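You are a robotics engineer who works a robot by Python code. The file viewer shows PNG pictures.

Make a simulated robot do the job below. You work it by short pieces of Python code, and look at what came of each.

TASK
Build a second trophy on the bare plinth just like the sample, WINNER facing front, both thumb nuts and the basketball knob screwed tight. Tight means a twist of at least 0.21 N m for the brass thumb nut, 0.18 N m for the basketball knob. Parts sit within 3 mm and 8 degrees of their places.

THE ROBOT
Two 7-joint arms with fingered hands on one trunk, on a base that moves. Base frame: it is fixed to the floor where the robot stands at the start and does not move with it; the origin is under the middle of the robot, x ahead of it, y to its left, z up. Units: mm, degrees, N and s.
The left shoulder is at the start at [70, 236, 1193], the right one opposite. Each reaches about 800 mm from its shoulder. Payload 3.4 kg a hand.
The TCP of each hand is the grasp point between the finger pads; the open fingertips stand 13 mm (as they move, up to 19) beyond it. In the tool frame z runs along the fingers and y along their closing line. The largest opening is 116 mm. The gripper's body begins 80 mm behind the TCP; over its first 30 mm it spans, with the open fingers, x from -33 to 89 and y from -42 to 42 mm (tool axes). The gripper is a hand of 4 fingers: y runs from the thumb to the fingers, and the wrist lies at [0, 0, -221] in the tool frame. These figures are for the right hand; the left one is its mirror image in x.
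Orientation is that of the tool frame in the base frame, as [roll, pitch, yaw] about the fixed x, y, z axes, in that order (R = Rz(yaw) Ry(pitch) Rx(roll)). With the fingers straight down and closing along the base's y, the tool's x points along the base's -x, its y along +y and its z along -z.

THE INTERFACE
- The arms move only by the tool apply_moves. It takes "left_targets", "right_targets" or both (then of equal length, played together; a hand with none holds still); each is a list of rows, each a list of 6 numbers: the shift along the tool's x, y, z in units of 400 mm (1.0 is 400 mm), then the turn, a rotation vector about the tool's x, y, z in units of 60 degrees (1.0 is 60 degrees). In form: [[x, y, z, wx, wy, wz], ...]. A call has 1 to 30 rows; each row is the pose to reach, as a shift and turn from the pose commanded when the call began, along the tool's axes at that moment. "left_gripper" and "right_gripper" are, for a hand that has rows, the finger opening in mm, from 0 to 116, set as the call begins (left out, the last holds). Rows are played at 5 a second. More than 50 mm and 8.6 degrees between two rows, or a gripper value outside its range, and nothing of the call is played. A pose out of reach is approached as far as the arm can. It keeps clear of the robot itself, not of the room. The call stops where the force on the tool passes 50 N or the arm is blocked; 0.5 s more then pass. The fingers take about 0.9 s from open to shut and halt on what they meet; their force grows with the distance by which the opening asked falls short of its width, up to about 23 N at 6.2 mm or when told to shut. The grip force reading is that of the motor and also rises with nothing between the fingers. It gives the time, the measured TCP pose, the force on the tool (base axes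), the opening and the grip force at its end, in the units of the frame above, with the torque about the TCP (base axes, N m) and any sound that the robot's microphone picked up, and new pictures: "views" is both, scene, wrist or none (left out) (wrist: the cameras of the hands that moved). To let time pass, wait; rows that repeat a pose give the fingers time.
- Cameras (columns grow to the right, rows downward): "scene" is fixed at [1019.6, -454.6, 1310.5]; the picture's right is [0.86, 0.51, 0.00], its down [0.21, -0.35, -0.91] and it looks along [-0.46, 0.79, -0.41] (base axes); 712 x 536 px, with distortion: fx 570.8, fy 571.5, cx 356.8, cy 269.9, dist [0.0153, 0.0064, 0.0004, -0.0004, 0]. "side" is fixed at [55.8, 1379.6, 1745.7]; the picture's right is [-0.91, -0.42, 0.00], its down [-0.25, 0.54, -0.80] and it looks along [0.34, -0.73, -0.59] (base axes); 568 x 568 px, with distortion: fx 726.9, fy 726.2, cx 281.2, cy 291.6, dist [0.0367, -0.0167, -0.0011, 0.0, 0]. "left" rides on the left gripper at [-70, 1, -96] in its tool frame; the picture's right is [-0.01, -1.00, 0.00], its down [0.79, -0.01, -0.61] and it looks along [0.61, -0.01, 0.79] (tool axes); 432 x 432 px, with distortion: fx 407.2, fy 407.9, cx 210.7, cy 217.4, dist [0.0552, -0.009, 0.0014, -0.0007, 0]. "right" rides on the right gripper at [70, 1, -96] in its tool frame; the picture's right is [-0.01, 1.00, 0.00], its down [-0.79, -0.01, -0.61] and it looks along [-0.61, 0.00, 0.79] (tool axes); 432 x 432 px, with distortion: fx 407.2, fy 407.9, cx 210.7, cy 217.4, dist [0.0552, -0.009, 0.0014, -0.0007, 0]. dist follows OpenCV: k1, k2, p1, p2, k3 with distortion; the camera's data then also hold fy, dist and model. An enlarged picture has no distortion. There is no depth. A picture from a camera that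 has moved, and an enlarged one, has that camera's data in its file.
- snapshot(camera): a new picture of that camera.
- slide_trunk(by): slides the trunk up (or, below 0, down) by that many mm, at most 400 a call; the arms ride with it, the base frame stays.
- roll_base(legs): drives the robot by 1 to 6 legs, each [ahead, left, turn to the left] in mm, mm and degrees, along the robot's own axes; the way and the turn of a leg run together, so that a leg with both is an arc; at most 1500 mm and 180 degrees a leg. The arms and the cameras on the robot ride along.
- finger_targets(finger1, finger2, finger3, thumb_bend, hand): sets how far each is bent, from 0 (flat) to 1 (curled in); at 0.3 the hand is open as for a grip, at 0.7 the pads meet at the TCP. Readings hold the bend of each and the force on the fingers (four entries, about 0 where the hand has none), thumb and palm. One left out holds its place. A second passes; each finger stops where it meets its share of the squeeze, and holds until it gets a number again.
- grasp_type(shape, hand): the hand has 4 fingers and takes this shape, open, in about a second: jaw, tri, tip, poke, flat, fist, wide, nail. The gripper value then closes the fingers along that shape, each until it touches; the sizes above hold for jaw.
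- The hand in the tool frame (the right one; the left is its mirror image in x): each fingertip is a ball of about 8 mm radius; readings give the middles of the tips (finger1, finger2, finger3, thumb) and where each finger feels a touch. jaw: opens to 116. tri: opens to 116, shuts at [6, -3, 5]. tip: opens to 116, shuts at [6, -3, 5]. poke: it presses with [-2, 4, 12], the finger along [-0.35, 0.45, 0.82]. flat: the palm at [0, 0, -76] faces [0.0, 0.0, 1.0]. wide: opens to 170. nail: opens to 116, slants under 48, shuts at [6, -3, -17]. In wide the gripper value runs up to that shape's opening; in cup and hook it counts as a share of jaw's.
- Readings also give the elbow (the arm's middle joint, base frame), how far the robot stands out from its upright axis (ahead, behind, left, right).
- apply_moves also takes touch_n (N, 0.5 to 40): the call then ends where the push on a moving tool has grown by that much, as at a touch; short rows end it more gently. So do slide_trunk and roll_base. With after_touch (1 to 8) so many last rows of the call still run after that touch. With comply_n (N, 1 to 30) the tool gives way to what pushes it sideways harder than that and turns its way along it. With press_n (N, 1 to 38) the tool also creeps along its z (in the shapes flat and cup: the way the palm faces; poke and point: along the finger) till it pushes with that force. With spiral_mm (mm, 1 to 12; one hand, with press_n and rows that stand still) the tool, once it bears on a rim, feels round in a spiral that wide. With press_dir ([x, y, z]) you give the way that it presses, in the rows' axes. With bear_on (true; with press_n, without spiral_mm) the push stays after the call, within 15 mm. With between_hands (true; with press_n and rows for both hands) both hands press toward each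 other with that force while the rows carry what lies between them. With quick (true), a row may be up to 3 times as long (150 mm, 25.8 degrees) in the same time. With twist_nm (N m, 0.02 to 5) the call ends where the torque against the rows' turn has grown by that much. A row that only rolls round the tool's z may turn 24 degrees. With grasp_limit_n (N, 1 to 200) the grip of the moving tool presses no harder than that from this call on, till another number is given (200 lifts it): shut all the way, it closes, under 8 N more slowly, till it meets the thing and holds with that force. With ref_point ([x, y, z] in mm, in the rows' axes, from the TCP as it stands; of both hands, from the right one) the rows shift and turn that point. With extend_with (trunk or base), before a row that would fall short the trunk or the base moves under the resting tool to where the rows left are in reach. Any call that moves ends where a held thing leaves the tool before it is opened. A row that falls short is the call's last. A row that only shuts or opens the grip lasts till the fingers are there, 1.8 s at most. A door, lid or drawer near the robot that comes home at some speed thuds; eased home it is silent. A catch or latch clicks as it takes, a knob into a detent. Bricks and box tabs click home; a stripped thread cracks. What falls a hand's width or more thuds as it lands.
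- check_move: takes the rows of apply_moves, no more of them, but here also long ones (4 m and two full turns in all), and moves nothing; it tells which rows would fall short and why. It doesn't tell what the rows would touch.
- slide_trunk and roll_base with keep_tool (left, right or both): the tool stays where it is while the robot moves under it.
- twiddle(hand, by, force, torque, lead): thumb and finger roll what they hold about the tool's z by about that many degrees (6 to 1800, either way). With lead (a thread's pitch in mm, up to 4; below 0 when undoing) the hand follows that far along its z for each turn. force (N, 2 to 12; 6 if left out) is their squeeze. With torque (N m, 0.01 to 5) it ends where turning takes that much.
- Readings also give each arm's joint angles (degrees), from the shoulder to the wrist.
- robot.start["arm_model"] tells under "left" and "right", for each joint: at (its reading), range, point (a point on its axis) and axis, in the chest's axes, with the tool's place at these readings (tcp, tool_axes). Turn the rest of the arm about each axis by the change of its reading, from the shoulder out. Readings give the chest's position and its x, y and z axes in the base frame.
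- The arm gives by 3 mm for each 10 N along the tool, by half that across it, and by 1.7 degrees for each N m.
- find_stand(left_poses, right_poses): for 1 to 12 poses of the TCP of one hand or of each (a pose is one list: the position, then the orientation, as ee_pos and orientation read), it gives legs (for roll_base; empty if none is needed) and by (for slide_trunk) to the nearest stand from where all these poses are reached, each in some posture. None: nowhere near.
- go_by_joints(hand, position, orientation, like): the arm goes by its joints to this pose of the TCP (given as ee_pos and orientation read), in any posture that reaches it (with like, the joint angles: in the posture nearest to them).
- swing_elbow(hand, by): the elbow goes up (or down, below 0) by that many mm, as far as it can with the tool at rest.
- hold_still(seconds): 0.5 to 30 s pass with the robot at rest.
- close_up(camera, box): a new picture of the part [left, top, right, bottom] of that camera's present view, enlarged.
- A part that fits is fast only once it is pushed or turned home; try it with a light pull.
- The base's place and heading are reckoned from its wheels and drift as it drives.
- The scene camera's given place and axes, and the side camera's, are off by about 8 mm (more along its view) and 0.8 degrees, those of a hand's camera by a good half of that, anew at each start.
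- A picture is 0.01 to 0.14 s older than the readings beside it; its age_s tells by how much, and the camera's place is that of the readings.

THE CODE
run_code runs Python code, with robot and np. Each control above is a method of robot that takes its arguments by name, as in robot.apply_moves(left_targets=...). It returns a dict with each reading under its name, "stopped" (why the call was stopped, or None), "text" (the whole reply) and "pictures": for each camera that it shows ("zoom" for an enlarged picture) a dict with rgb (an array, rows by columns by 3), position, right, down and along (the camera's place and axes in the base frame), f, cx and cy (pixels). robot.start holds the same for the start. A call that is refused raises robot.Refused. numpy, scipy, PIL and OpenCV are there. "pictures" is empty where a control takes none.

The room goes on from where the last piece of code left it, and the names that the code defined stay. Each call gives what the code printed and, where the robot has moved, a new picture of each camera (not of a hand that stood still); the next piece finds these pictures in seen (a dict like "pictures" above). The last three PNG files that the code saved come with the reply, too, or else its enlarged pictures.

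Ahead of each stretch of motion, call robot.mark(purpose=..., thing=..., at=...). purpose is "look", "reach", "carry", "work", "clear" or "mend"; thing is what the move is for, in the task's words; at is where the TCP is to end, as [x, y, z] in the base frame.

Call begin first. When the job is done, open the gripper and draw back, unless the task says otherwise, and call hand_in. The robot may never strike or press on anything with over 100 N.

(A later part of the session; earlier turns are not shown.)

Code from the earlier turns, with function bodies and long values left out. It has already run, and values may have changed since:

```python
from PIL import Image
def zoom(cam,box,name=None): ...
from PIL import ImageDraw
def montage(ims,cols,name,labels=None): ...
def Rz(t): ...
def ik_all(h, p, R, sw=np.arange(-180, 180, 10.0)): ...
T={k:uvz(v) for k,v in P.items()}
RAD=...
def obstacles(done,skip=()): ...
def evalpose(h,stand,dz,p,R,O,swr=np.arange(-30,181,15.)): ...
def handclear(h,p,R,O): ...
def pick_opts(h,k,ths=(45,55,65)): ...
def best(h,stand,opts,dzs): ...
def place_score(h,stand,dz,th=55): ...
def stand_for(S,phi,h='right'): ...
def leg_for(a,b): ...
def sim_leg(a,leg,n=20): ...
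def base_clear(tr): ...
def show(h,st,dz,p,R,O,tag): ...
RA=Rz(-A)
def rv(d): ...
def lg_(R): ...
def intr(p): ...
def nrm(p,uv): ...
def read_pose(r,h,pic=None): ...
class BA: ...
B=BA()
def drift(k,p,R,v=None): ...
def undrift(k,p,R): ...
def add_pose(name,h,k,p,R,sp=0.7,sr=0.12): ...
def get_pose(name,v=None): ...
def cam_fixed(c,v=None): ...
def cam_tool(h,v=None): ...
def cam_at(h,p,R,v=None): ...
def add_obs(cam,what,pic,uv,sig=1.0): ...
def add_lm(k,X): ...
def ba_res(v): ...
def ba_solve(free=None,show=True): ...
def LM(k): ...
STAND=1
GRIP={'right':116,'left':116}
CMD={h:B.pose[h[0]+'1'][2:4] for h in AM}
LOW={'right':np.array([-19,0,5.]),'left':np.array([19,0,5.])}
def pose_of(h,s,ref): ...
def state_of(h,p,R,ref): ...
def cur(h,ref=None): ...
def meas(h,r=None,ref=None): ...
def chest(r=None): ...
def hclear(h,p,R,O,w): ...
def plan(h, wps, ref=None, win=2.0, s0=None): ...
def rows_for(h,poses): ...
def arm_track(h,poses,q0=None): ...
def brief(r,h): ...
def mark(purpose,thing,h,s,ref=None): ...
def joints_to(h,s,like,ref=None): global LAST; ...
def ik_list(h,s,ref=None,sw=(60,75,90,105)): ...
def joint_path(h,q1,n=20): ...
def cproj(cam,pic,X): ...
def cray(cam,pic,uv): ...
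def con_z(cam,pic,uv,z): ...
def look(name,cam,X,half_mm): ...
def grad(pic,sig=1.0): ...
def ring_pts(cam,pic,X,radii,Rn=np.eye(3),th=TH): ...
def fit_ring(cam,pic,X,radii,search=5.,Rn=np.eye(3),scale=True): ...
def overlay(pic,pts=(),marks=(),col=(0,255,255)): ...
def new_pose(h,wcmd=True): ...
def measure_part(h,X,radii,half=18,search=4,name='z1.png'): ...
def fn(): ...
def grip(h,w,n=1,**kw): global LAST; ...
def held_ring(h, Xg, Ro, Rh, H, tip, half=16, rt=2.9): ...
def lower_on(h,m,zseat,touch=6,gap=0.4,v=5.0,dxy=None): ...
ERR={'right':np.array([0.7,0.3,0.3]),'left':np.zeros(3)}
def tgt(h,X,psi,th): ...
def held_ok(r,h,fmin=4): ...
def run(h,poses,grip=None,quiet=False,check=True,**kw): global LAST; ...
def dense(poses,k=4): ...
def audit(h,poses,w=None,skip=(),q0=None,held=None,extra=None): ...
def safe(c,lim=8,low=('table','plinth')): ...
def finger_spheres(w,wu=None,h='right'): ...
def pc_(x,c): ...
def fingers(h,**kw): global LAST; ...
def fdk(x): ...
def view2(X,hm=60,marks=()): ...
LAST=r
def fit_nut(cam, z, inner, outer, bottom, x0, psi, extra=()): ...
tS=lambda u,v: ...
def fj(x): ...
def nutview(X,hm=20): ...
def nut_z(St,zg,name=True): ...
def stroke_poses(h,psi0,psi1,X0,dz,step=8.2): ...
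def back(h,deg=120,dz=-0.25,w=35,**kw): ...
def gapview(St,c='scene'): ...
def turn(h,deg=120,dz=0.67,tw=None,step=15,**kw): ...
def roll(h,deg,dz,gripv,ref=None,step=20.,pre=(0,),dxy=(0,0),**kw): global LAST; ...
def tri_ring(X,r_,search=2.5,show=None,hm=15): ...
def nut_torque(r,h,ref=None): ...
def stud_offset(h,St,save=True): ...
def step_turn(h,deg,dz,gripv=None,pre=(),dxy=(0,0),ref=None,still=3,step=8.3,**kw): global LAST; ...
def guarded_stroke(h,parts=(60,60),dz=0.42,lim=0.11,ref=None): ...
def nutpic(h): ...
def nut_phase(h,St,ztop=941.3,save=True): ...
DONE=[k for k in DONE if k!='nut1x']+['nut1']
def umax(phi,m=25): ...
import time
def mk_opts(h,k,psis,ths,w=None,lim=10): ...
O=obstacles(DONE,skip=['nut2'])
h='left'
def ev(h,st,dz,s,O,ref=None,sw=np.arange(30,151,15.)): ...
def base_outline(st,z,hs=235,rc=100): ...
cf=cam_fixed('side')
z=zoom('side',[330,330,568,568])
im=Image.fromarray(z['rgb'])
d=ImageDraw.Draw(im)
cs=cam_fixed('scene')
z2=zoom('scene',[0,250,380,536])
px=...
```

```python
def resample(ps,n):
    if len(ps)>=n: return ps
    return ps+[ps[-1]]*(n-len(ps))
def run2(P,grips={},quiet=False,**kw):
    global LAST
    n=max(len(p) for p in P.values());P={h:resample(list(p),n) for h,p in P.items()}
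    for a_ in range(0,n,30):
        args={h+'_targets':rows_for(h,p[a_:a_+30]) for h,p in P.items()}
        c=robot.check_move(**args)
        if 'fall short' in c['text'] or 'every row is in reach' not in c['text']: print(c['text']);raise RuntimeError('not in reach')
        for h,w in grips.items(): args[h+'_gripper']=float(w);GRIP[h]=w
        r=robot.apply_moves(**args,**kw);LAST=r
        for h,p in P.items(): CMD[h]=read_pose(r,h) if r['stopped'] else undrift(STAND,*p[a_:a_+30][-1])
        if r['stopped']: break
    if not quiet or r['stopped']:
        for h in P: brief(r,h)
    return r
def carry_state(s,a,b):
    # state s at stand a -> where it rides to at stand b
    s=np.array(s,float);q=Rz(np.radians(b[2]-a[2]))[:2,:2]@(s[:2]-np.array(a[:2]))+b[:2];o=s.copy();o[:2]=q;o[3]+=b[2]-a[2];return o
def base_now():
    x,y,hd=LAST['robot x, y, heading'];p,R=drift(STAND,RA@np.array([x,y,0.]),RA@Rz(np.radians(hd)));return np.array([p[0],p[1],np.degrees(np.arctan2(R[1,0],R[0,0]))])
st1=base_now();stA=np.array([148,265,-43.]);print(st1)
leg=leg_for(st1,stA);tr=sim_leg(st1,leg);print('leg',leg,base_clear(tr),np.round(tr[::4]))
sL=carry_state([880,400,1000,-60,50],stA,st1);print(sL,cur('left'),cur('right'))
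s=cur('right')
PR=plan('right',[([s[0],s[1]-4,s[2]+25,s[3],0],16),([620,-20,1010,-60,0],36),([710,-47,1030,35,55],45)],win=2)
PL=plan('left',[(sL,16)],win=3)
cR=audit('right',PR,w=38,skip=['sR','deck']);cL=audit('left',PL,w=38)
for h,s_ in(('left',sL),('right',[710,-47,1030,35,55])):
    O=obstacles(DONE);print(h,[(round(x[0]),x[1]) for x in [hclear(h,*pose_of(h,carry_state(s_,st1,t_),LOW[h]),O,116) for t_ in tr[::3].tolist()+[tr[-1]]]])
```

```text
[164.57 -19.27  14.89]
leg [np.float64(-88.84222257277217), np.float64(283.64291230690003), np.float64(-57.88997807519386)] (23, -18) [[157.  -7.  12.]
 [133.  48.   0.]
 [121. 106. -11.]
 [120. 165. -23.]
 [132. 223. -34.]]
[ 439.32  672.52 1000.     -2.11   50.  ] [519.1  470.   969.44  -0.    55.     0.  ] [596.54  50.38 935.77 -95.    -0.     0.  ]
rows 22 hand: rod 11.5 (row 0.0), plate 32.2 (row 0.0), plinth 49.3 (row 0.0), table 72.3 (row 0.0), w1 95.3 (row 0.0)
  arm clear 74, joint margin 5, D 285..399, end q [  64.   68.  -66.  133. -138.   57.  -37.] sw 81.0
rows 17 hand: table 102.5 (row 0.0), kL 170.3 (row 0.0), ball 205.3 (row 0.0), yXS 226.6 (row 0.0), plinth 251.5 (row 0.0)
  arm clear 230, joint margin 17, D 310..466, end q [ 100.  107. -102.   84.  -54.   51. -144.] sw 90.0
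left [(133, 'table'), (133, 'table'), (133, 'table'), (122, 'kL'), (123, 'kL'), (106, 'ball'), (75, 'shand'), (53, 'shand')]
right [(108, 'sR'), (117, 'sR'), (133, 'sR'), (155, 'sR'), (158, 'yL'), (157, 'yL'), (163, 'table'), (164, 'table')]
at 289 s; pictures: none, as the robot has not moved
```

```python
def track_at(h,st,dz,states,q0,ref=None,n=8,swr=np.arange(-60,200,3.),show=True):
    c=np.array([st[0],st[1],1192.2+dz]);Rb_=Rz(np.radians(st[2]));q=np.array(q0,float);ref=LOW[h] if ref is None else ref;prev=np.array(states[0],float)
    for s in states:
        s=np.array(s,float);mm=999;jump=0
        for t in np.linspace(0,1,n+1)[1:]:
            p,R=pose_of(h,prev+(s-prev)*t,ref);r=ik_all(h,Rb_.T@(p-c),Rb_.T@R,swr)
            if r is None: print('  out of reach',np.round(prev+(s-prev)*t));continue
            Q,el,w,S,mg,D=r;cost=((Q-q)**2).sum(1)+1e2*(np.maximum(15-mg,0)**2).sum(1)/15;i=cost.argmin();jump=max(jump,np.abs(Q[i]-q).max());q=Q[i];mm=min(mm,mg[i].min())
        if show: print(np.round(s),'q',np.round(q),'sw',S[i],'D %d margin %d jump %d'%(D,mm,jump),'elbow',np.round(c+Rb_@el[i]))
        prev=s
    return q
seq=[[880,400,1000,-60,50],[969.6,232.3,930,-60,50],[969.6,232.3,868.6,-60,50],[969.6,232.3,930,-60,50],[880,400,1010,-60,50],[700,260,1000,-90,50],[595,158.5,970,-90,50],[595,158.5,941,-90,50],[595,200,1000,-90,45],[595,215,1000,-20,0],[595,200,990,90,0],[595,158.5,941,150,0],[595,158.5,941,30,0]]
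track_at('left',stA,0,seq,[100,107,-102,84,-54,51,-144]);
print([ (x[0].round().tolist(),round(x[5])) for x in arm_track('right',PR)[::3]])
```

```text
[ 880.  400. 1000.  -60.   50.] q [ 100.  107. -102.   84.  -54.   51. -144.] sw 90.0 D 467 margin 27 jump 0 elbow [ 506.  621. 1178.]
[970. 232. 930. -60.  50.] q [  61.   67.  -65.   53.  -60.   43. -142.] sw 87.0 D 541 margin 26 jump 24 elbow [ 610.  485. 1139.]
[970. 232. 869. -60.  50.] q [  54.   60.  -62.   44.  -54.   40. -152.] sw 87.0 D 556 margin 19 jump 1 elbow [ 610.  463. 1111.]
[970. 232. 930. -60.  50.] q [  61.   67.  -65.   53.  -60.   43. -142.] sw 87.0 D 541 margin 21 jump 1 elbow [ 610.  485. 1139.]
[ 880.  400. 1010.  -60.   50.] q [ 104.  107. -103.   84.  -57.   53. -142.] sw 87.0 D 466 margin 28 jump 35 elbow [ 506.  621. 1173.]
[ 700.  260. 1000.  -90.   50.] q [ 103.  113. -106.  119.  -58.   54. -143.] sw 87.0 D 345 margin 25 jump 5 elbow [ 482.  634. 1167.]
[595. 158. 970. -90.  50.] q [ 115.  105. -127.  139.  -91.   37. -107.] sw 87.0 D 255 margin 4 jump 6 elbow [ 515.  613. 1157.]
[595. 158. 941. -90.  50.] q [ 113.  103. -132.  138.  -94.   32. -108.] sw 90.0 D 263 margin 4 jump 7 elbow [ 520.  609. 1158.]
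[ 595.  200. 1000.  -90.   45.] q [  93.  111.  -97.  142.  -79.   45. -112.] sw 90.0 D 241 margin 1 jump 5 elbow [ 488.  632. 1186.]
  out of reach [ 595.  202. 1000.  -81.   39.]
  out of reach [ 595.  204. 1000.  -72.   34.]
  out of reach [ 595.  206. 1000.  -64.   28.]
[ 595.  215. 1000.  -20.    0.] q [ 135.   71. -132.  126.  -78.   83.  -18.] sw 102.0 D 314 margin -3 jump 65 elbow [ 596.  511. 1257.]
[595. 200. 990.  90.   0.] q [ 132.   75. -129.  131.  -81.   85.   95.] sw 99.0 D 293 margin 12 jump 14 elbow [ 594.  523. 1241.]
[595. 158. 941. 150.   0.] q [ 105.   64. -111.  126.  -89.   80.  163.] sw 99.0 D 313 margin 8 jump 8 elbow [ 621.  465. 1220.]
[595. 158. 941.  30.   0.] q [ 105.   65. -111.  120.  -88.   80.   37.] sw 99.0 D 337 margin 17 jump 16 elbow [ 620.  468. 1219.]
[([74.0, 28.0, -77.0, 105.0, -103.0, 99.0, 93.0], 16), ([76.0, 32.0, -73.0, 107.0, -99.0, 102.0, 81.0], 13), ([78.0, 38.0, -69.0, 107.0, -96.0, 106.0, 52.0], 9), ([83.0, 35.0, -73.0, 106.0, -103.0, 110.0, 31.0], 5), ([84.0, 36.0, -77.0, 112.0, -114.0, 108.0, 13.0], 7), ([81.0, 44.0, -76.0, 122.0, -127.0, 99.0, -5.0], 16), ([74.0, 58.0, -73.0, 131.0, -137.0, 78.0, -23.0], 13), ([64.0, 68.0, -66.0, 133.0, -138.0, 57.0, -37.0], 11)]
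at 289 s; pictures: none, as the robot has not moved
```

```python
track_at('left',stA,120,seq[4:],[100,107,-102,84,-54,51,-144]);
s=cur('right')
PR=plan('right',[([s[0],s[1]-4,s[2]+22,s[3],0],16),([630,-22,985,-55,8],38),([715,-50,1030,35,55],48)],win=2)
PL=plan('left',[(sL,14)],win=3)
cR=audit('right',PR,w=38,skip=['sR','deck']);safe(cR)
mark('clear','brass thumb nut','right',[715,-50,1030,35,55])
r=run2({'left':PL,'right':PR},{'left':38})
```

```text
[ 880.  400. 1010.  -60.   50.] q [ 115.  103. -134.   77.  -39.   40. -163.] sw 102.0 D 487 margin 8 jump 32 elbow [ 522.  607. 1278.]
[ 700.  260. 1000.  -90.   50.] q [ 113.  109. -135.  111.  -56.   40. -160.] sw 96.0 D 376 margin 10 jump 5 elbow [ 497.  622. 1267.]
[595. 158. 970. -90.  50.] q [ 147.  122. -174.  128. -106.   38. -121.] sw 72.0 D 307 margin -26 jump 43 elbow [ 478.  597. 1177.]
[595. 158. 941. -90.  50.] q [  47.   86.  -90.  123. -115.    7.  -95.] sw 108.0 D 325 margin -9 jump 33 elbow [ 568.  565. 1280.]
[ 595.  200. 1000.  -90.   45.] q [  -0.  108.  -40.  134.  -79.    5. -120.] sw 123.0 D 278 margin 9 jump 52 elbow [ 556.  569. 1378.]
[ 595.  215. 1000.  -20.    0.] q [-38. 167.  -2. 123. -27.  19. -51.] sw 171.0 D 324 margin -32 jump 46 elbow [ 537.  308. 1504.]
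[595. 200. 990.  90.   0.] q [-42. 134.  13. 127. -83.  43.  99.] sw 135.0 D 307 margin 0 jump 41 elbow [ 600.  429. 1437.]
[595. 158. 941. 150.   0.] q [-62. 140.  28. 119. -90.  42. 170.] sw 132.0 D 345 margin 2 jump 9 elbow [ 621.  370. 1391.]
[595. 158. 941.  30.   0.] q [-63. 138.  28. 113. -85.  43.  41.] sw 132.0 D 367 margin 3 jump 16 elbow [ 622.  379. 1387.]
rows 21 hand: rod 11.6 (row 0.0), plate 32.4 (row 0.0), plinth 49.5 (row 0.0), table 72.5 (row 0.0), w1 95.4 (row 0.0)
  arm clear 74, joint margin 6, D 288..399, end q [  71.   69.  -73.  132. -137.   55.  -36.] sw 84.0
t 294.9 stopped: None | meas [439.2  673.16 998.5   -1.86  49.8   -0.13] | meas-cmd [-0.11  0.65 -1.5   0.25 -0.2  -0.13] 
  F [ 0.44  0.24 -0.1 ] Tq [0.01 0.03 0.02] w 39.4 gf 0.1 ff [0.0, 0.0, 0.1, 0.0, 0.1, 0.1] 
  q [109.9, 107.8, -108.4, 85.0, -59.4, 53.6, -141.2] elbow [  55.72  472.02 1165.2 ] chest z 1192.3
  > left joints allow a turn about the tool's z of: [30.0, -320.0]
  > right joints allow a turn about the tool's z of: [210.0, -160.0]
t 294.9 stopped: None | meas [ 713.96  -49.65 1030.29   35.31   55.2    -0.06] | meas-cmd [-1.04  0.35  0.29  0.31  0.2  -0.06] 
  F [-0.52  0.79 -0.1 ] Tq [0.04 0.01 0.01] w 37.5 gf 0.1 ff [0.0, 0.0, 0.0, 0.0, 0.0, 0.0] 
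  q [93.6, 71.2, -97.2, 132.2, -137.0, 48.8, -30.3] elbow [ 470.3  -444.42 1193.5 ] chest z 1192.3
  > left joints allow a turn about the tool's z of: [30.0, -320.0]
  > right joints allow a turn about the tool's z of: [210.0, -160.0]
at 295 s; pictures: scene, right, left, side
```

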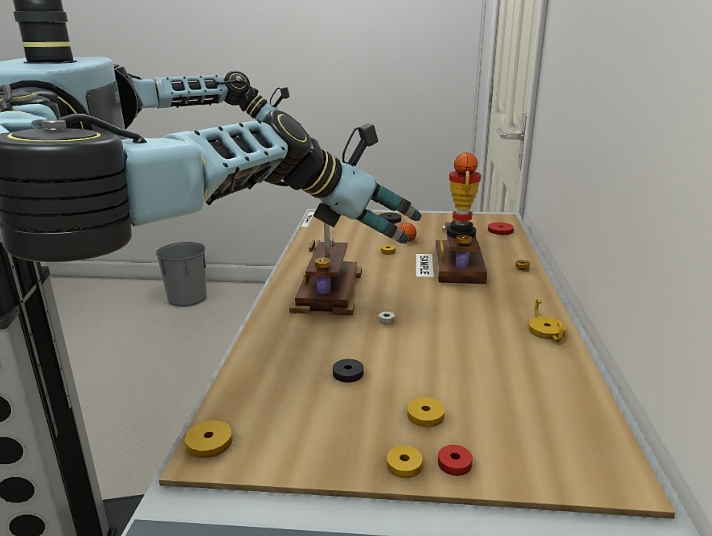

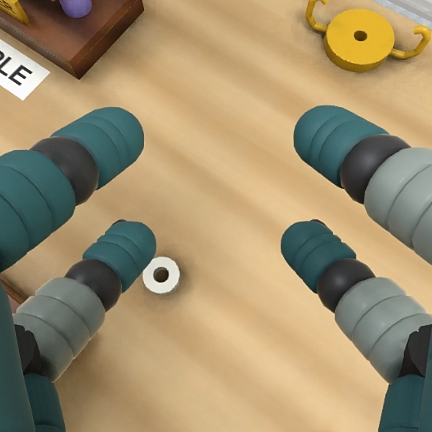

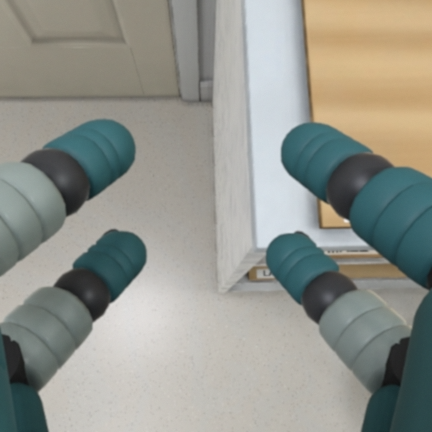

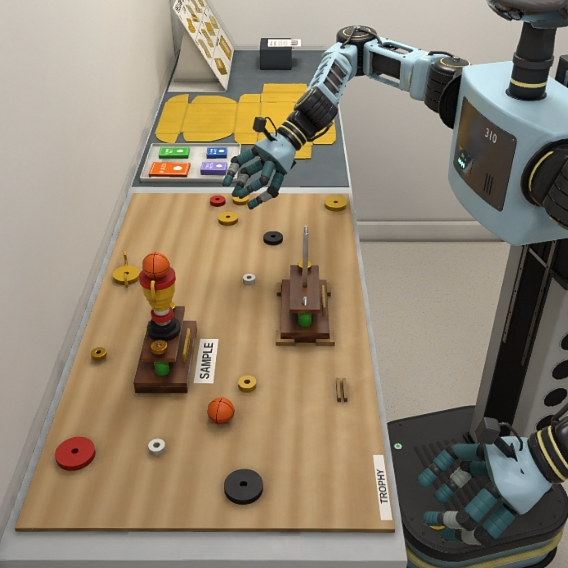

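```python
nmH,picH=new_pose('right');camH=cam_at('right',*get_pose(nmH));zH=look('right',camH,T['hand']+[0,0,10],60)
nm,pic=new_pose('left');camL=cam_at('left',*get_pose(nm));zB=zoom('left',[200,180,432,412])
mk=[cproj(camL,zB,np.array([u,v,zz])) for u,zz in((462,859),(462,0),(462,250)) for v in(650,600,500,400)]
montage([Image.fromarray(zH['rgb']).resize((864,864),Image.LANCZOS),overlay(zB,marks=mk).resize((864,864),Image.LANCZOS)],2,fn());print(camL[0],np.round(mk))
```

```text
[ 421.69  675.21 1127.93] [[ 78. 128.]
 [219. 125.]
 [497. 119.]
 [772. 112.]
 [ 26. 218.]
 [ 61. 217.]
 [130. 215.]
 [198. 214.]
 [ 31. 210.]
 [ 75. 209.]
 [163. 206.]
 [251. 204.]]
at 295 s; pictures: p052.png
```

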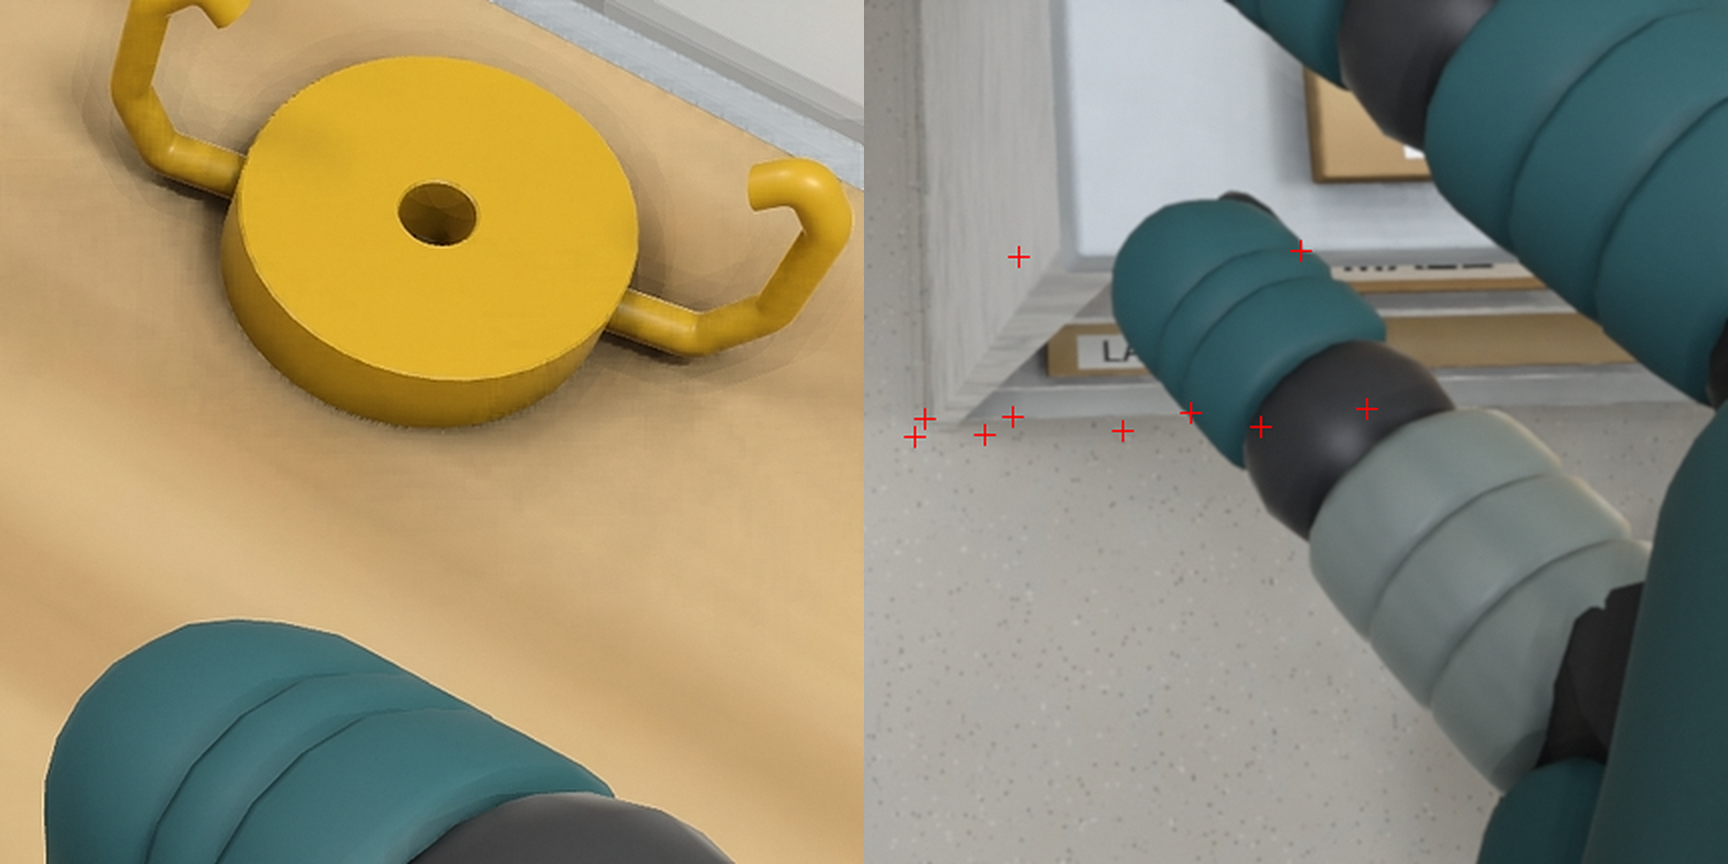

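```python
def drive_to(st,purpose,thing,h):
    global LAST,STAND
    a=base_now();leg=leg_for(a,st);print('leg',np.round(leg,1),base_clear(sim_leg(a,leg)))
    old={k:cur(k) for k in('left','right')};off={k:None for k in old}
    mark(purpose,thing,h,carry_state(old[h],a,st))
    x0=np.array(LAST['robot x, y, heading']);r=robot.roll_base(legs=[[float(v) for v in leg]]);LAST=r;x1=np.array(r['robot x, y, heading'])
    k=max(B.stand)+1;B.stand[k]=(RA@np.array([x1[0],x1[1],0]))[:2];prev=STAND
    p0=np.append(B.stand[k],0);p1,_=drift(prev,p0,np.eye(3));B.v['d',k]=np.array([p1[0]-p0[0],p1[1]-p0[1],B.v['d',prev][2],0.]);STAND=k
    Q=Rz(np.radians(x1[2]-x0[2]));c0=RA@np.array([x0[0],x0[1],0]);c1=RA@np.array([x1[0],x1[1],0])
    for hh in old: p,R=CMD[hh];CMD[hh]=(Q@(p-c0)+c1,Q@R)
    print(r['text'].split('\n')[-3:],r['stopped'],'base',base_now(),'t',r['time_s'])
    for hh in old: print(hh,'cur',cur(hh),'meas-cur',meas(hh)-cur(hh))
    return r
r=drive_to(stA,'reach','second brass thumb nut','left')
```

```text
leg [-88.8 283.7 -57.9] (23, -18)
['stands out: [567.0, 263.0, 700.0, 550.0]', 'chest position: [27.1, 306.2, 1191.7]', 'chest axes: [[0.9556, -0.2946, -0.0016], [0.2946, 0.9556, -0.0002], [0.0016, -0.0002, 1.0]]'] None base [147.31 262.19 -41.71] t 298.0
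left cur [ 876.19  413.65 1000.06  -58.71   50.      0.  ] meas-cur [ 0.49  2.08 -0.88  0.02 -0.3  -0.06]
right cur [ 424.75 -214.24 1030.06  -21.6    55.      0.  ] meas-cur [-1.81  3.34  0.07  0.15  0.3   0.11]
at 298 s; pictures: scene, right, left, side
```

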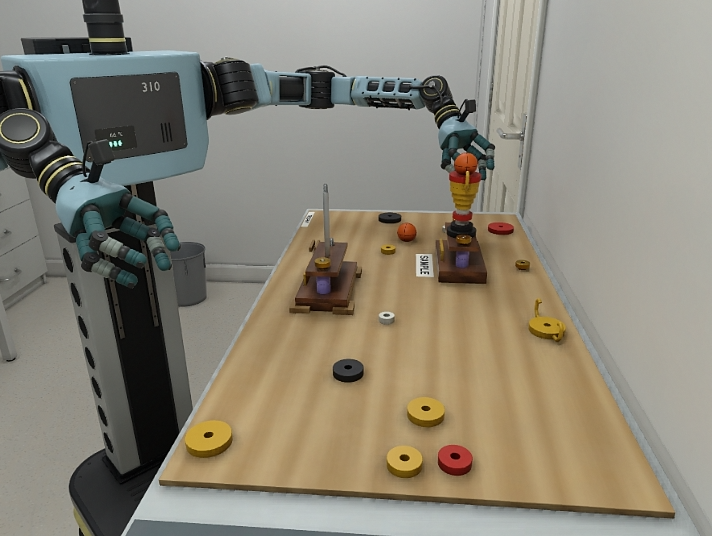

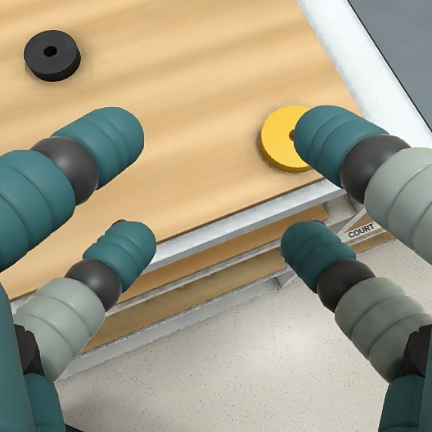

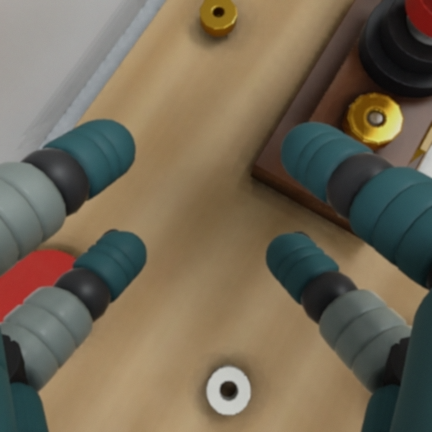

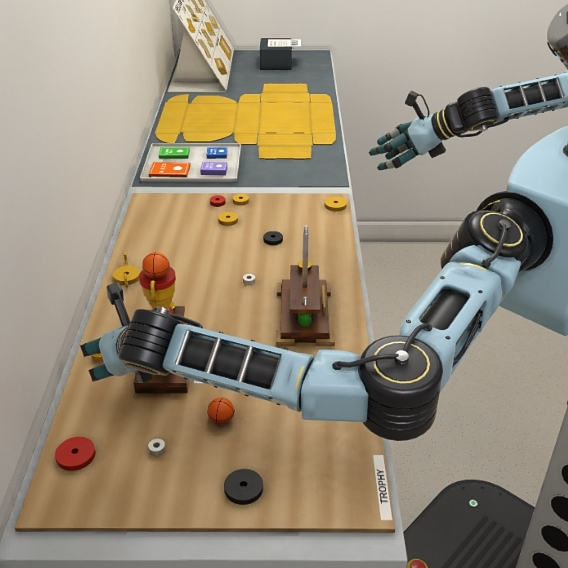

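```python
def obs_parts(L,search=14):
    ims=[];names=[]
    for h,ks in L.items():
        nm,pic=new_pose(h);cam=cam_at(h,*get_pose(nm));names.append(nm)
        for k in ks:
            X=LM(k);z=look(h,cam,X,RAD[k]+search+4);rr=[RAD[k]-(0.4 if k.startswith('nut') else 0),4.4 if k.startswith('nut') else 5.45]
            f=fit_ring(cam,z,X,rr,search,scale=False);Xo=con_z(cam,z,f['uv'],X[2]);print(h,k,'seen-model',Xo-X,f['radii'],f['ok'])
            ims.append(overlay(z,f['pts'],[f['uv']]));PEND.append((nm,k,z,f['uv'],max(1,0.25*f['ppm'])))
    montage(ims,4,fn());return names
PEND=[]
names=obs_parts({'left':['w2','nut2'],'right':['kS']})
```

```text
left w2 seen-model [ 0.11 14.13  0.  ] [13.16  5.45] [0.97 0.99]
left nut2 seen-model [ 1.87 17.28  0.  ] [13.54  4.34] [0.49 0.93]
right kS seen-model [ 6.92 11.52  0.  ] [21.82  5.4 ] [0.94 0.92]
at 298 s; pictures: p053.png
```

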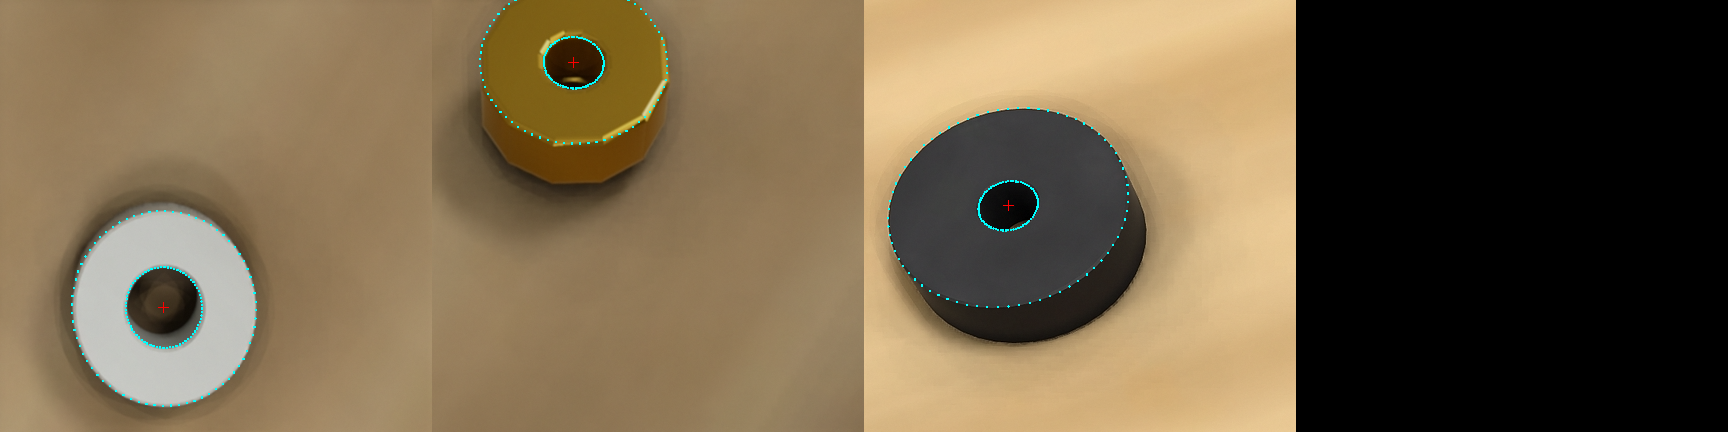

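```python
for o in PEND: add_obs(*o)
PEND=[];t0=time.time();old=dict(B.v)
ba_solve(show=False);print(time.time()-t0,'d',B.v['d',2],B.sd['d',2],'cost',(ba_res(B.v)**2).sum(),len(ba_res(B.v)))
for k in('w2','nut2','kS','kL','rL','ball','yXS','hand'): print(k,LM(k),LM(k)-old['l',k],B.sd['l',k])
for c in('left','right','scene','side'): print(c,B.v[c]-old[c])
for nm in names: print(nm,B.v['p',nm])
print('base',base_now())
for h in('left','right'): print(h,cur(h),meas(h)-cur(h),ERR[h])
print(chest()[0])
```

```text
21.133772611618042 d [-5.5  -5.64 -0.42  0.07] [1.02 1.64 0.16 0.2 ] cost 84.83046967084749 551
w2 [833.38 448.42 869.87] [ 0.07  0.03 -0.14] [0.96 1.22 0.46]
nut2 [969.63 231.96 873.11] [ 0.04  0.11 -0.14] [0.79 1.38 0.48]
kS [ 660.17 -167.79  869.84] [-0.01 -0.01 -0.1 ] [0.75 0.87 0.41]
kL [693.02 523.94 869.84] [ 0.01  0.09 -0.1 ] [1.03 1.04 0.44]
rL [958.14 461.09 869.92] [ 0.05  0.09 -0.12] [1.02 1.4  0.46]
ball [736.78 382.04 877.71] [ 0.02  0.07 -0.1 ] [0.85 1.06 0.44]
yXS [697.63 304.61 869.77] [ 0.01  0.04 -0.1 ] [0.75 0.98 0.41]
hand [964.57 -20.82 869.85] [ 0.05  0.01 -0.12] [0.76 1.34 0.46]
left [ 0.02  0.01 -0.48 -0.05 -0.01  0.  ]
right [ 0.   -0.03  0.02 -0.01  0.01  0.  ]
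scene [ 0.03  0.08 -0.1  -0.    0.   -0.01]
side [-0.09  0.04 -0.22  0.   -0.    0.  ]
l_30 [-0.08 -0.12  0.53 -0.04 -0.01  0.  ]
r_31 [ 0.07  0.11  0.08  0.01 -0.01  0.01]
base [145.07 256.75 -42.42]
left [ 875.76  399.21 1000.12  -59.42   50.      0.  ] [ 0.51  2.08 -0.88  0.02 -0.3  -0.06] [ 0.29 -0.53  0.86]
right [ 416.61 -223.06 1030.12  -22.31   55.      0.  ] [-1.77  3.36  0.07  0.15  0.3   0.11] [-0.5 -0.1  0.2]
[ 148.03  260.66 1191.77]
at 298 s; pictures: none, as the robot has not moved
```

```python
h='left'
for k in T:
    if k not in DONE: T[k]=LM(k)
CMD[h]=undrift(STAND,*pose_of(h,cur(h)+[0.3,1.5,0,0,0,0],LOW[h]))
X=T['nut2'];pre=[X[0]-3,X[1]+5,904,-60,50]
ps=plan(h,[([938,320,965,-60,50],36),(pre,24)],win=2)
c=audit(h,ps,w=38,skip=['nut2']);safe(c,6)
c2=audit(h,plan(h,[([X[0],X[1],869.3,-60,50],10)],s0=pre+[0]),w=38,skip=['nut2'])
mark('reach','second brass thumb nut',h,[X[0],X[1],869.3,-60,50])
r=run(h,ps)
nm,z,f,Xo=measure_part(h,X,[13.2,4.4],name=fn())
```

```text
rows 10 hand: wall 12.6 (row 9.0), scol 14.8 (row 6.8), sdeck 18.8 (row 7.2), shand 25.4 (row 4.5), snutL 26.9 (row 5.2)
  arm clear 47, joint margin 11, D 467..545, end q [  89.   65. -119.   51.  -18.   34. -161.] sw 117.0
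rows 6 hand: table 2.0 (row 5.0), wall 9.6 (row 5.0), splinth 10.2 (row 5.0), scol 18.8 (row 0.0), sdeck 20.5 (row 0.0)
  arm clear 44, joint margin 10, D 546..557, end q [  71.   61.  -96.   44.  -27.   36. -162.] sw 108.0
t 300.5 stopped: None | meas [968.08 238.72 902.44 -60.    49.7   -0.32] | meas-cmd [ 1.45  1.76 -1.56  0.   -0.3  -0.32] 
  F [-0.88 -0.47 -0.2 ] Tq [-0.01 -0.    0.  ] w 39.5 gf 0.0 ff [0.0, 0.0, 0.0, 0.1, 0.0, 0.0] 
  q [86.3, 66.1, -114.1, 51.8, -22.6, 34.5, -159.3] elbow [ 620.56  482.8  1171.4 ] chest z 1192.3
  > left joints allow a turn about the tool's z of: [20.0, -340.0]
radii [13.52  4.27] [0.38 0.64] seen [970.63 232.22 873.11] pinch [968.07 238.86 902.1 ] part-pinch [  2.56  -6.64 -28.99]
at 300 s; pictures: scene, left, side, p054.png
```

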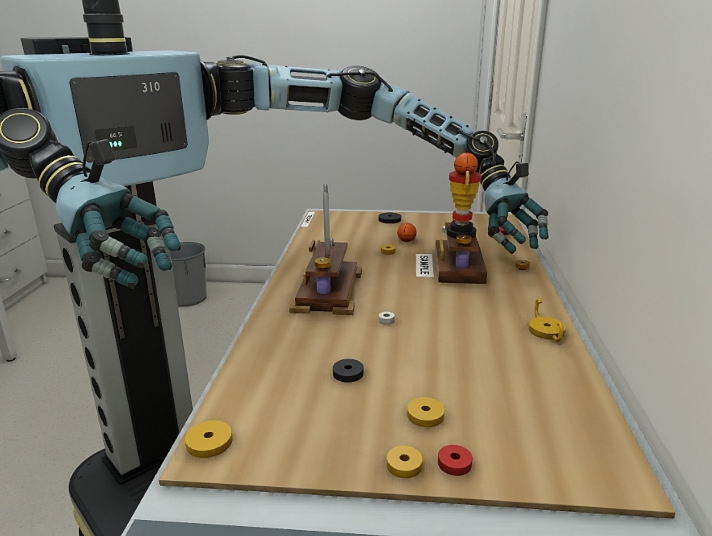

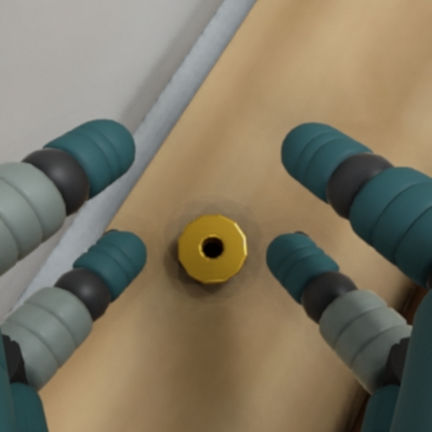

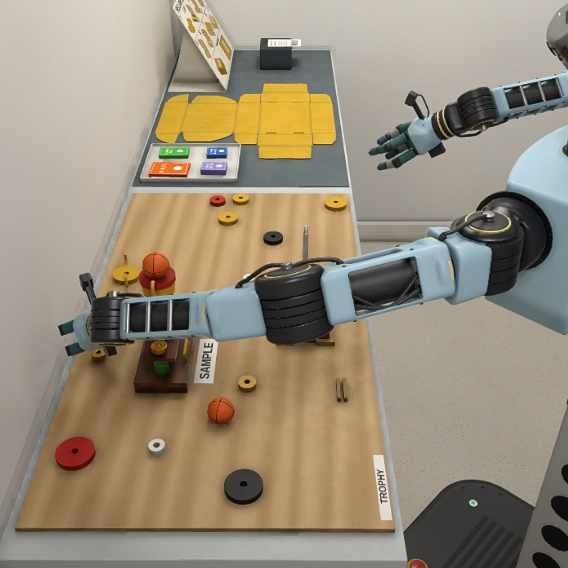

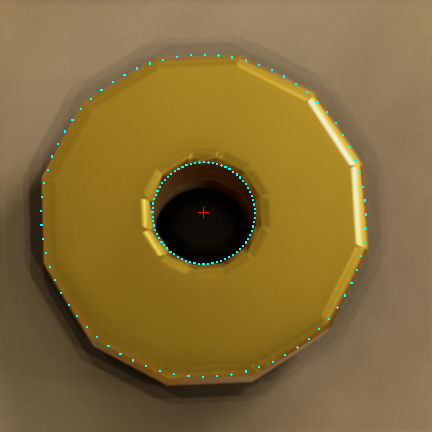

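```python
s=cur(h);g=s.copy();g[:2]+=[2.4,-6.5];g[2]+=869.5-902.3
a=g.copy();a[2]+=14
ps=plan(h,[(a,10),(g,5)],win=1.0);c=audit(h,ps,w=38,skip=['nut2']);safe(c,6)
r=run(h,ps,touch_n=5)
nm,z,f,Xo=measure_part(h,X,[13.2,4.4],name=fn())
```

```text
rows 6 hand: table 3.9 (row 5.0), wall 10.2 (row 5.0), splinth 10.8 (row 5.0), scol 19.2 (row 0.0), sdeck 20.8 (row 0.0)
  arm clear 42, joint margin 8, D 546..556, end q [  77.   61. -107.   45.  -19.   35. -164.] sw 114.0
t 302.4 stopped: None | meas [968.58 232.06 870.44 -60.    49.7   -0.32] | meas-cmd [-0.45  1.61 -0.76  0.   -0.3  -0.32] 
  F [-0.2   0.75  0.1 ] Tq [0.03 0.02 0.01] w 39.5 gf 0.0 ff [0.0, 0.1, 0.1, 0.0, 0.0, 0.0] 
  q [78.6, 61.8, -109.7, 45.6, -17.5, 34.3, -164.8] elbow [ 623.98  466.66 1153.7 ] chest z 1192.3
  > left joints allow a turn about the tool's z of: [10.0, -350.0]
radii [13.52  4.48] [0.28 0.57] seen [969.15 232.4  873.11] pinch [968.59 232.01 869.98] part-pinch [0.57 0.39 3.13]
at 302 s; pictures: scene, left, side, p055.png
```

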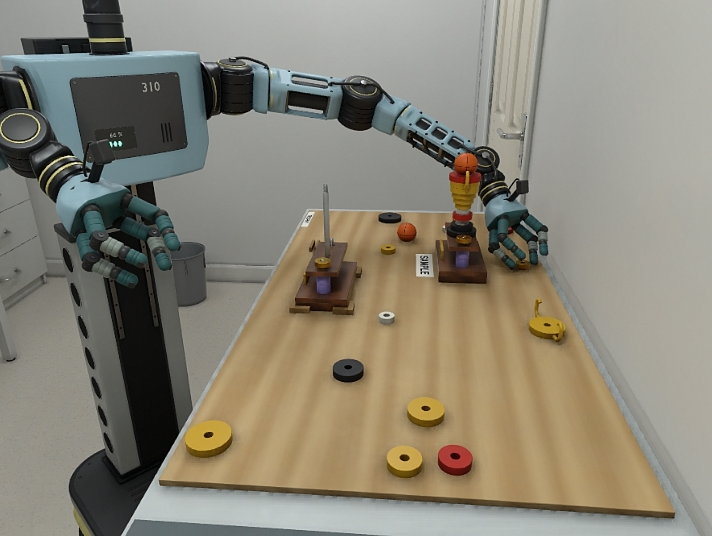

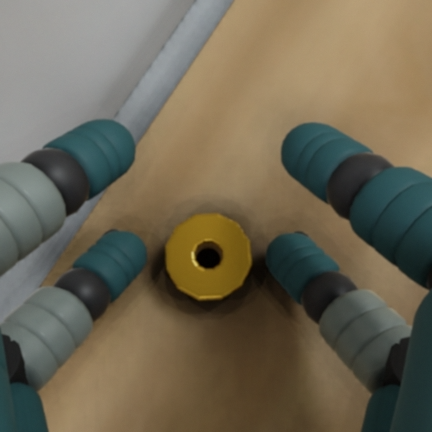

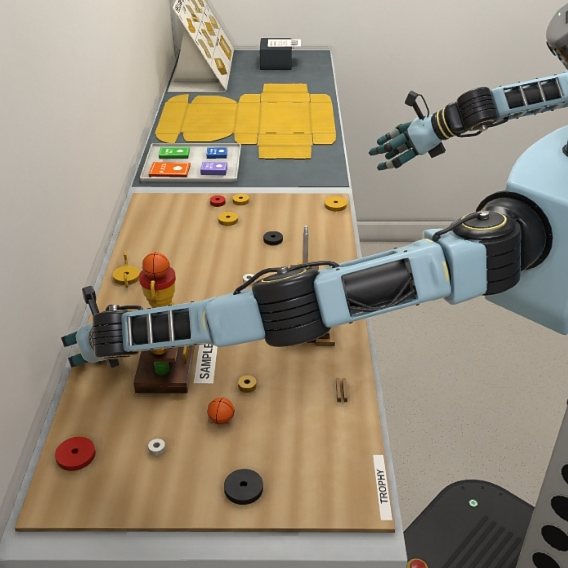

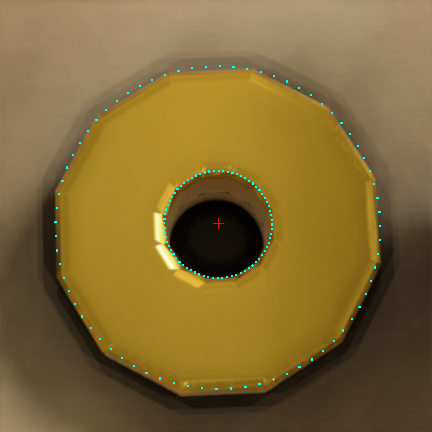

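```python
s=cur(h);ps=[pose_of(h,s+[0.3*t,0.2*t,-0.9*t,0,0,0],LOW[h]) for t in (0.6,0.8,0.9,0.95,1.0)]
r=run(h,ps,grip=0,grasp_limit_n=14,check=False);held_ok(r,h)
nm,z,f,Xo=measure_part(h,X,[13.2,4.4],name=fn())
s=cur(h);hov=[595.3,159.0,961,-105,50]
ps=plan(h,[([s[0]-2,s[1]+4,s[2]+30,-60,50],14),([938,325,965,-60,50],36),([870,395,990,-64,50],45),([760,345,995,-82,50],48),([625,200,985,-105,50],45),(hov,20)],win=2)
c=audit(h,ps,w=24,skip=['nut2','sL']);print(len(ps))
```

```text
t 308.4 stopped: None | meas [971.43 232.71 868.74 -60.    49.7   -0.32] | meas-cmd [ 2.1   2.05 -1.56  0.   -0.3  -0.32] 
  F [ 0.31 -0.04  0.3 ] Tq [-0.01 -0.02  0.02] w 6.6 gf 14.0 ff [0.1, 12.3, 12.3, 0.0, 0.0, 0.1] 
  q [78.2, 61.6, -109.5, 45.0, -17.2, 34.5, -165.1] elbow [ 622.91  463.63 1149.9 ] chest z 1192.3
  > left joints allow a turn about the tool's z of: [10.0, -350.0]
radii [13.5   4.28] [0.22 0.54] seen [971.23 232.91 873.11] pinch [970.69 232.68 868.52] part-pinch [0.54 0.23 4.59]
rows 20 hand: table 6.5 (row 0.0), wall 12.5 (row 0.0), splinth 14.8 (row 0.0), rod 17.7 (row 19.0), scol 19.1 (row 3.0)
  arm clear 43, joint margin 6, D 298..555, end q [ 104.   98. -118.  130.  -65.   40. -139.] sw 93.0
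20
at 308 s; pictures: scene, left, side, p056.png
```

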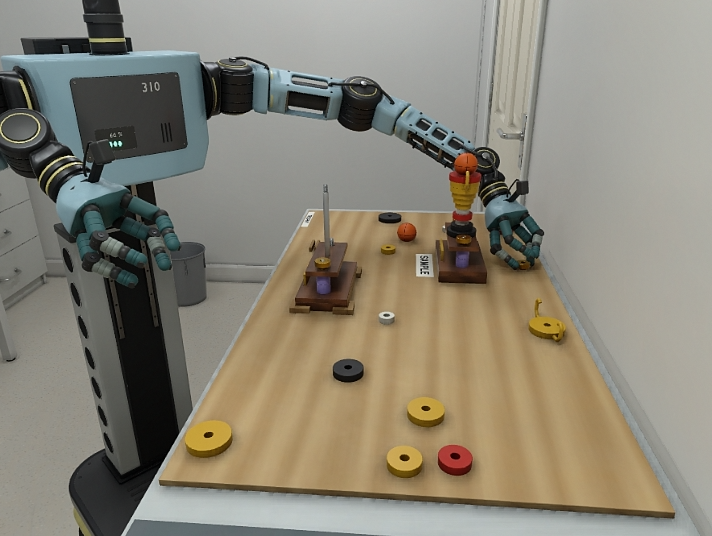

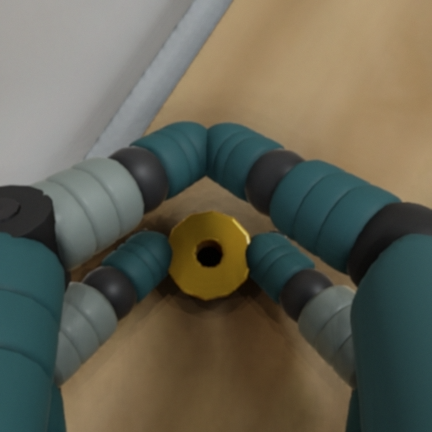

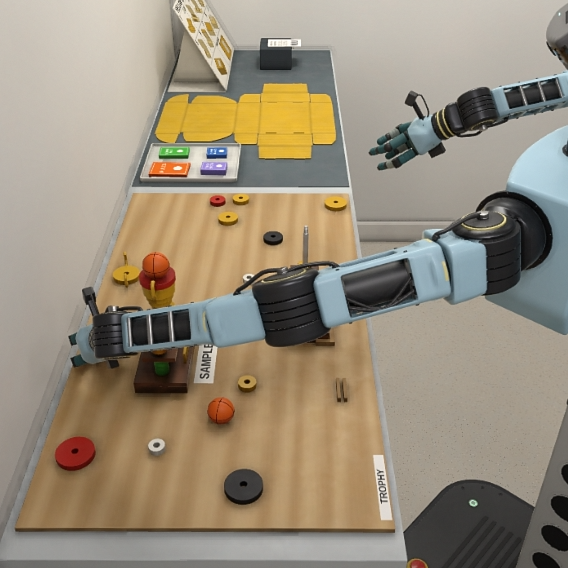

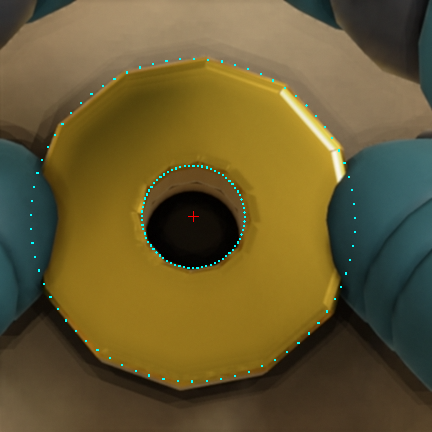

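```python
safe(c,6)
mark('carry','second brass thumb nut',h,[595.3,159,942,-105,50])
r=run(h,ps);held_ok(r,h)
pm=meas(h)[:3]
m=held_ring(h,pm+[0.2,-0.4,4.6],13.2,4.3,13.6,np.array([595.,158.8,941.9]))
```

```text
t 313.5 stopped: None | meas [ 597.74  161.7   959.71 -104.85   49.9    -0.45] | meas-cmd [ 2.44  2.7  -1.29  0.15 -0.1  -0.45] 
  F [ 1.   -0.69 -0.3 ] Tq [ 0.02  0.01 -0.01] w 6.5 gf 13.8 ff [0.0, 12.2, 12.2, 0.0, 0.0, 0.1] 
  q [96.7, 98.0, -110.9, 129.7, -63.3, 40.0, -139.6] elbow [ 538.64  607.71 1181.1 ] chest z 1191.4
  > left joints allow a turn about the tool's z of: [30.0, -310.0]
top [598.39 161.83 964.31] [13.59  4.27] [0.24 0.6 ] 
bottom [598.11 161.65 950.71] [4.18] [0.47] 
tip [597.71 159.91 941.9 ] [2.86] [0.39] model tip [595.  158.8 941.9] 
tip-bottom [-0.4  -1.74 -8.81] top-bottom [ 0.27  0.18 13.6 ] top-pinch [ 0.68 -0.06  4.71]
at 314 s; pictures: scene, left, side, p057.png
```

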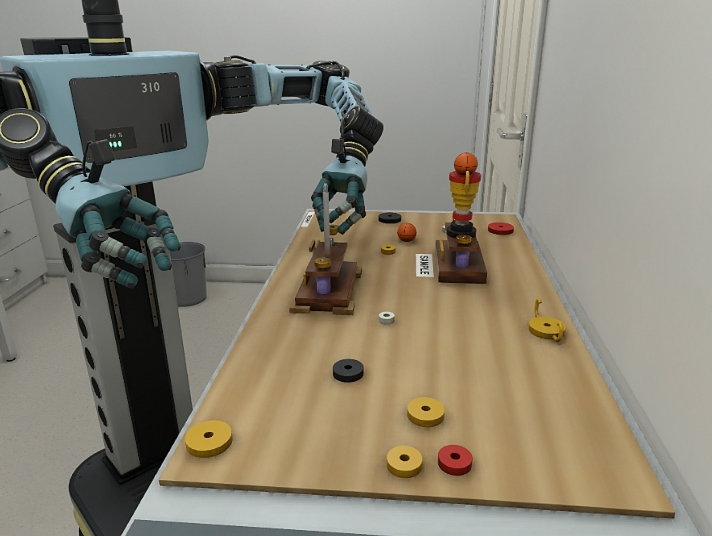

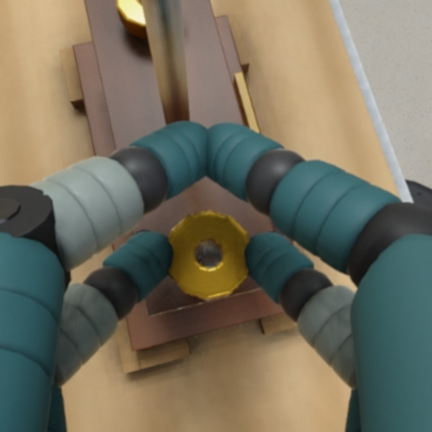

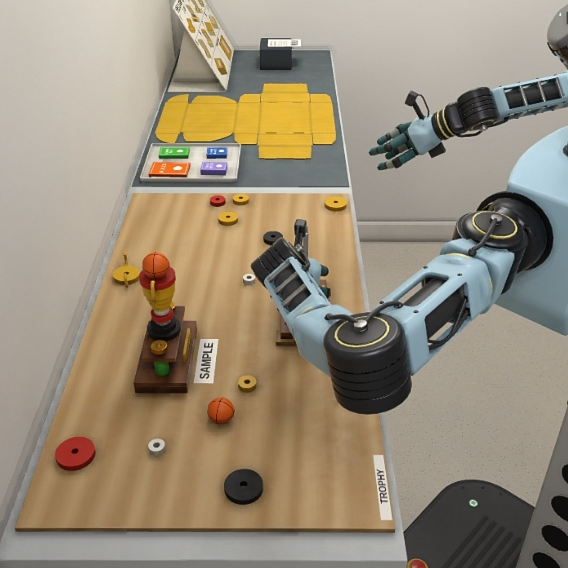

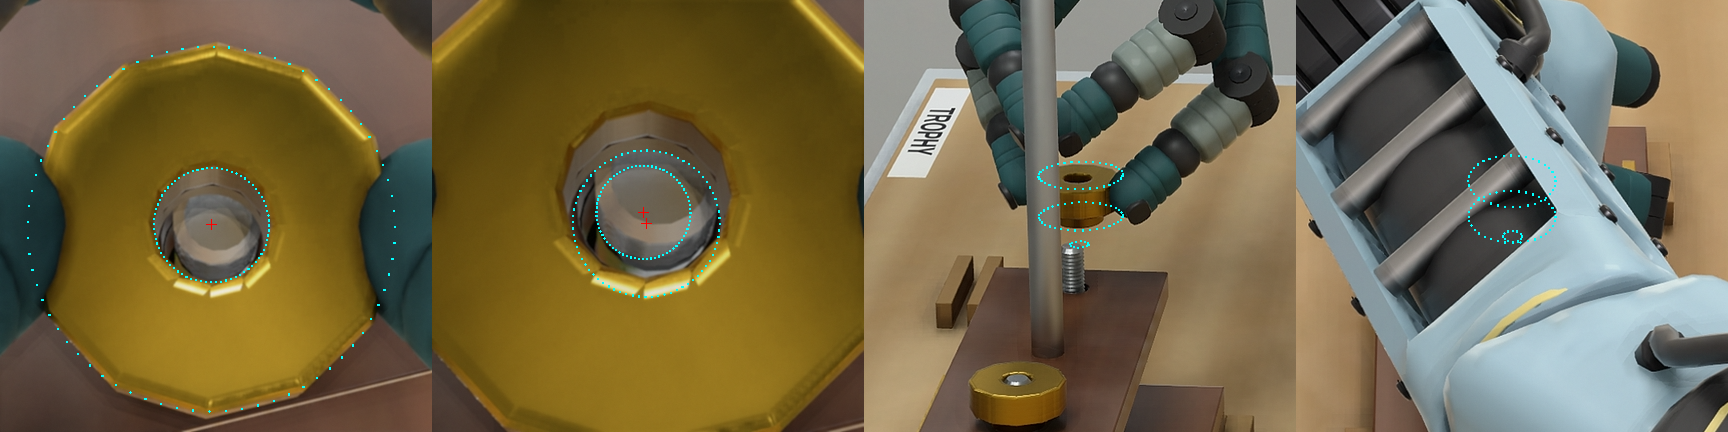

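```python
z2=m['z2'];cam=cam_at(h,*get_pose(m['nm']))
def enh(pic,box=None,k=2):
    a=pic['rgb'].astype(float);
    if box: a=a[box[1]:box[3],box[0]:box[2]]
    lo,hi=np.percentile(a,1),np.percentile(a,99.5);a=np.clip((a-lo)/(hi-lo),0,1)*255
    im=Image.fromarray(a.astype(np.uint8));return im.resize((im.size[0]*k,im.size[1]*k),Image.LANCZOS)
acc=np.mean([look(h,cam,m['Xb'],7)['rgb'].astype(float) for i in range(4)],0);za=dict(look(h,cam,m['Xb'],7));za['rgb']=acc.astype(np.uint8)
im=enh(za,(108,108,324,324),4);im2=im.copy();d=ImageDraw.Draw(im2)
for Xc,rr,col in((m['Xb'],4.3,(0,255,255)),(m['Xs'],2.95,(255,0,0)),(m['Xt'],4.3,(0,255,0))):
    for u,v in ring_pts(cam,za,Xc,[rr])[0]: u,v=(u-108+.5)*4,(v-108+.5)*4;d.ellipse([u-1.5,v-1.5,u+1.5,v+1.5],fill=col)
montage([im,im2],2,fn());print(cproj(cam,za,m['Xs']),cproj(cam,za,m['Xb']),za['f']/np.linalg.norm(m['Xs']-cam[0]))
```

```text
[212.82 205.66] [215.77 216.53] 16.42443503417182
at 316 s; pictures: p058.png
```

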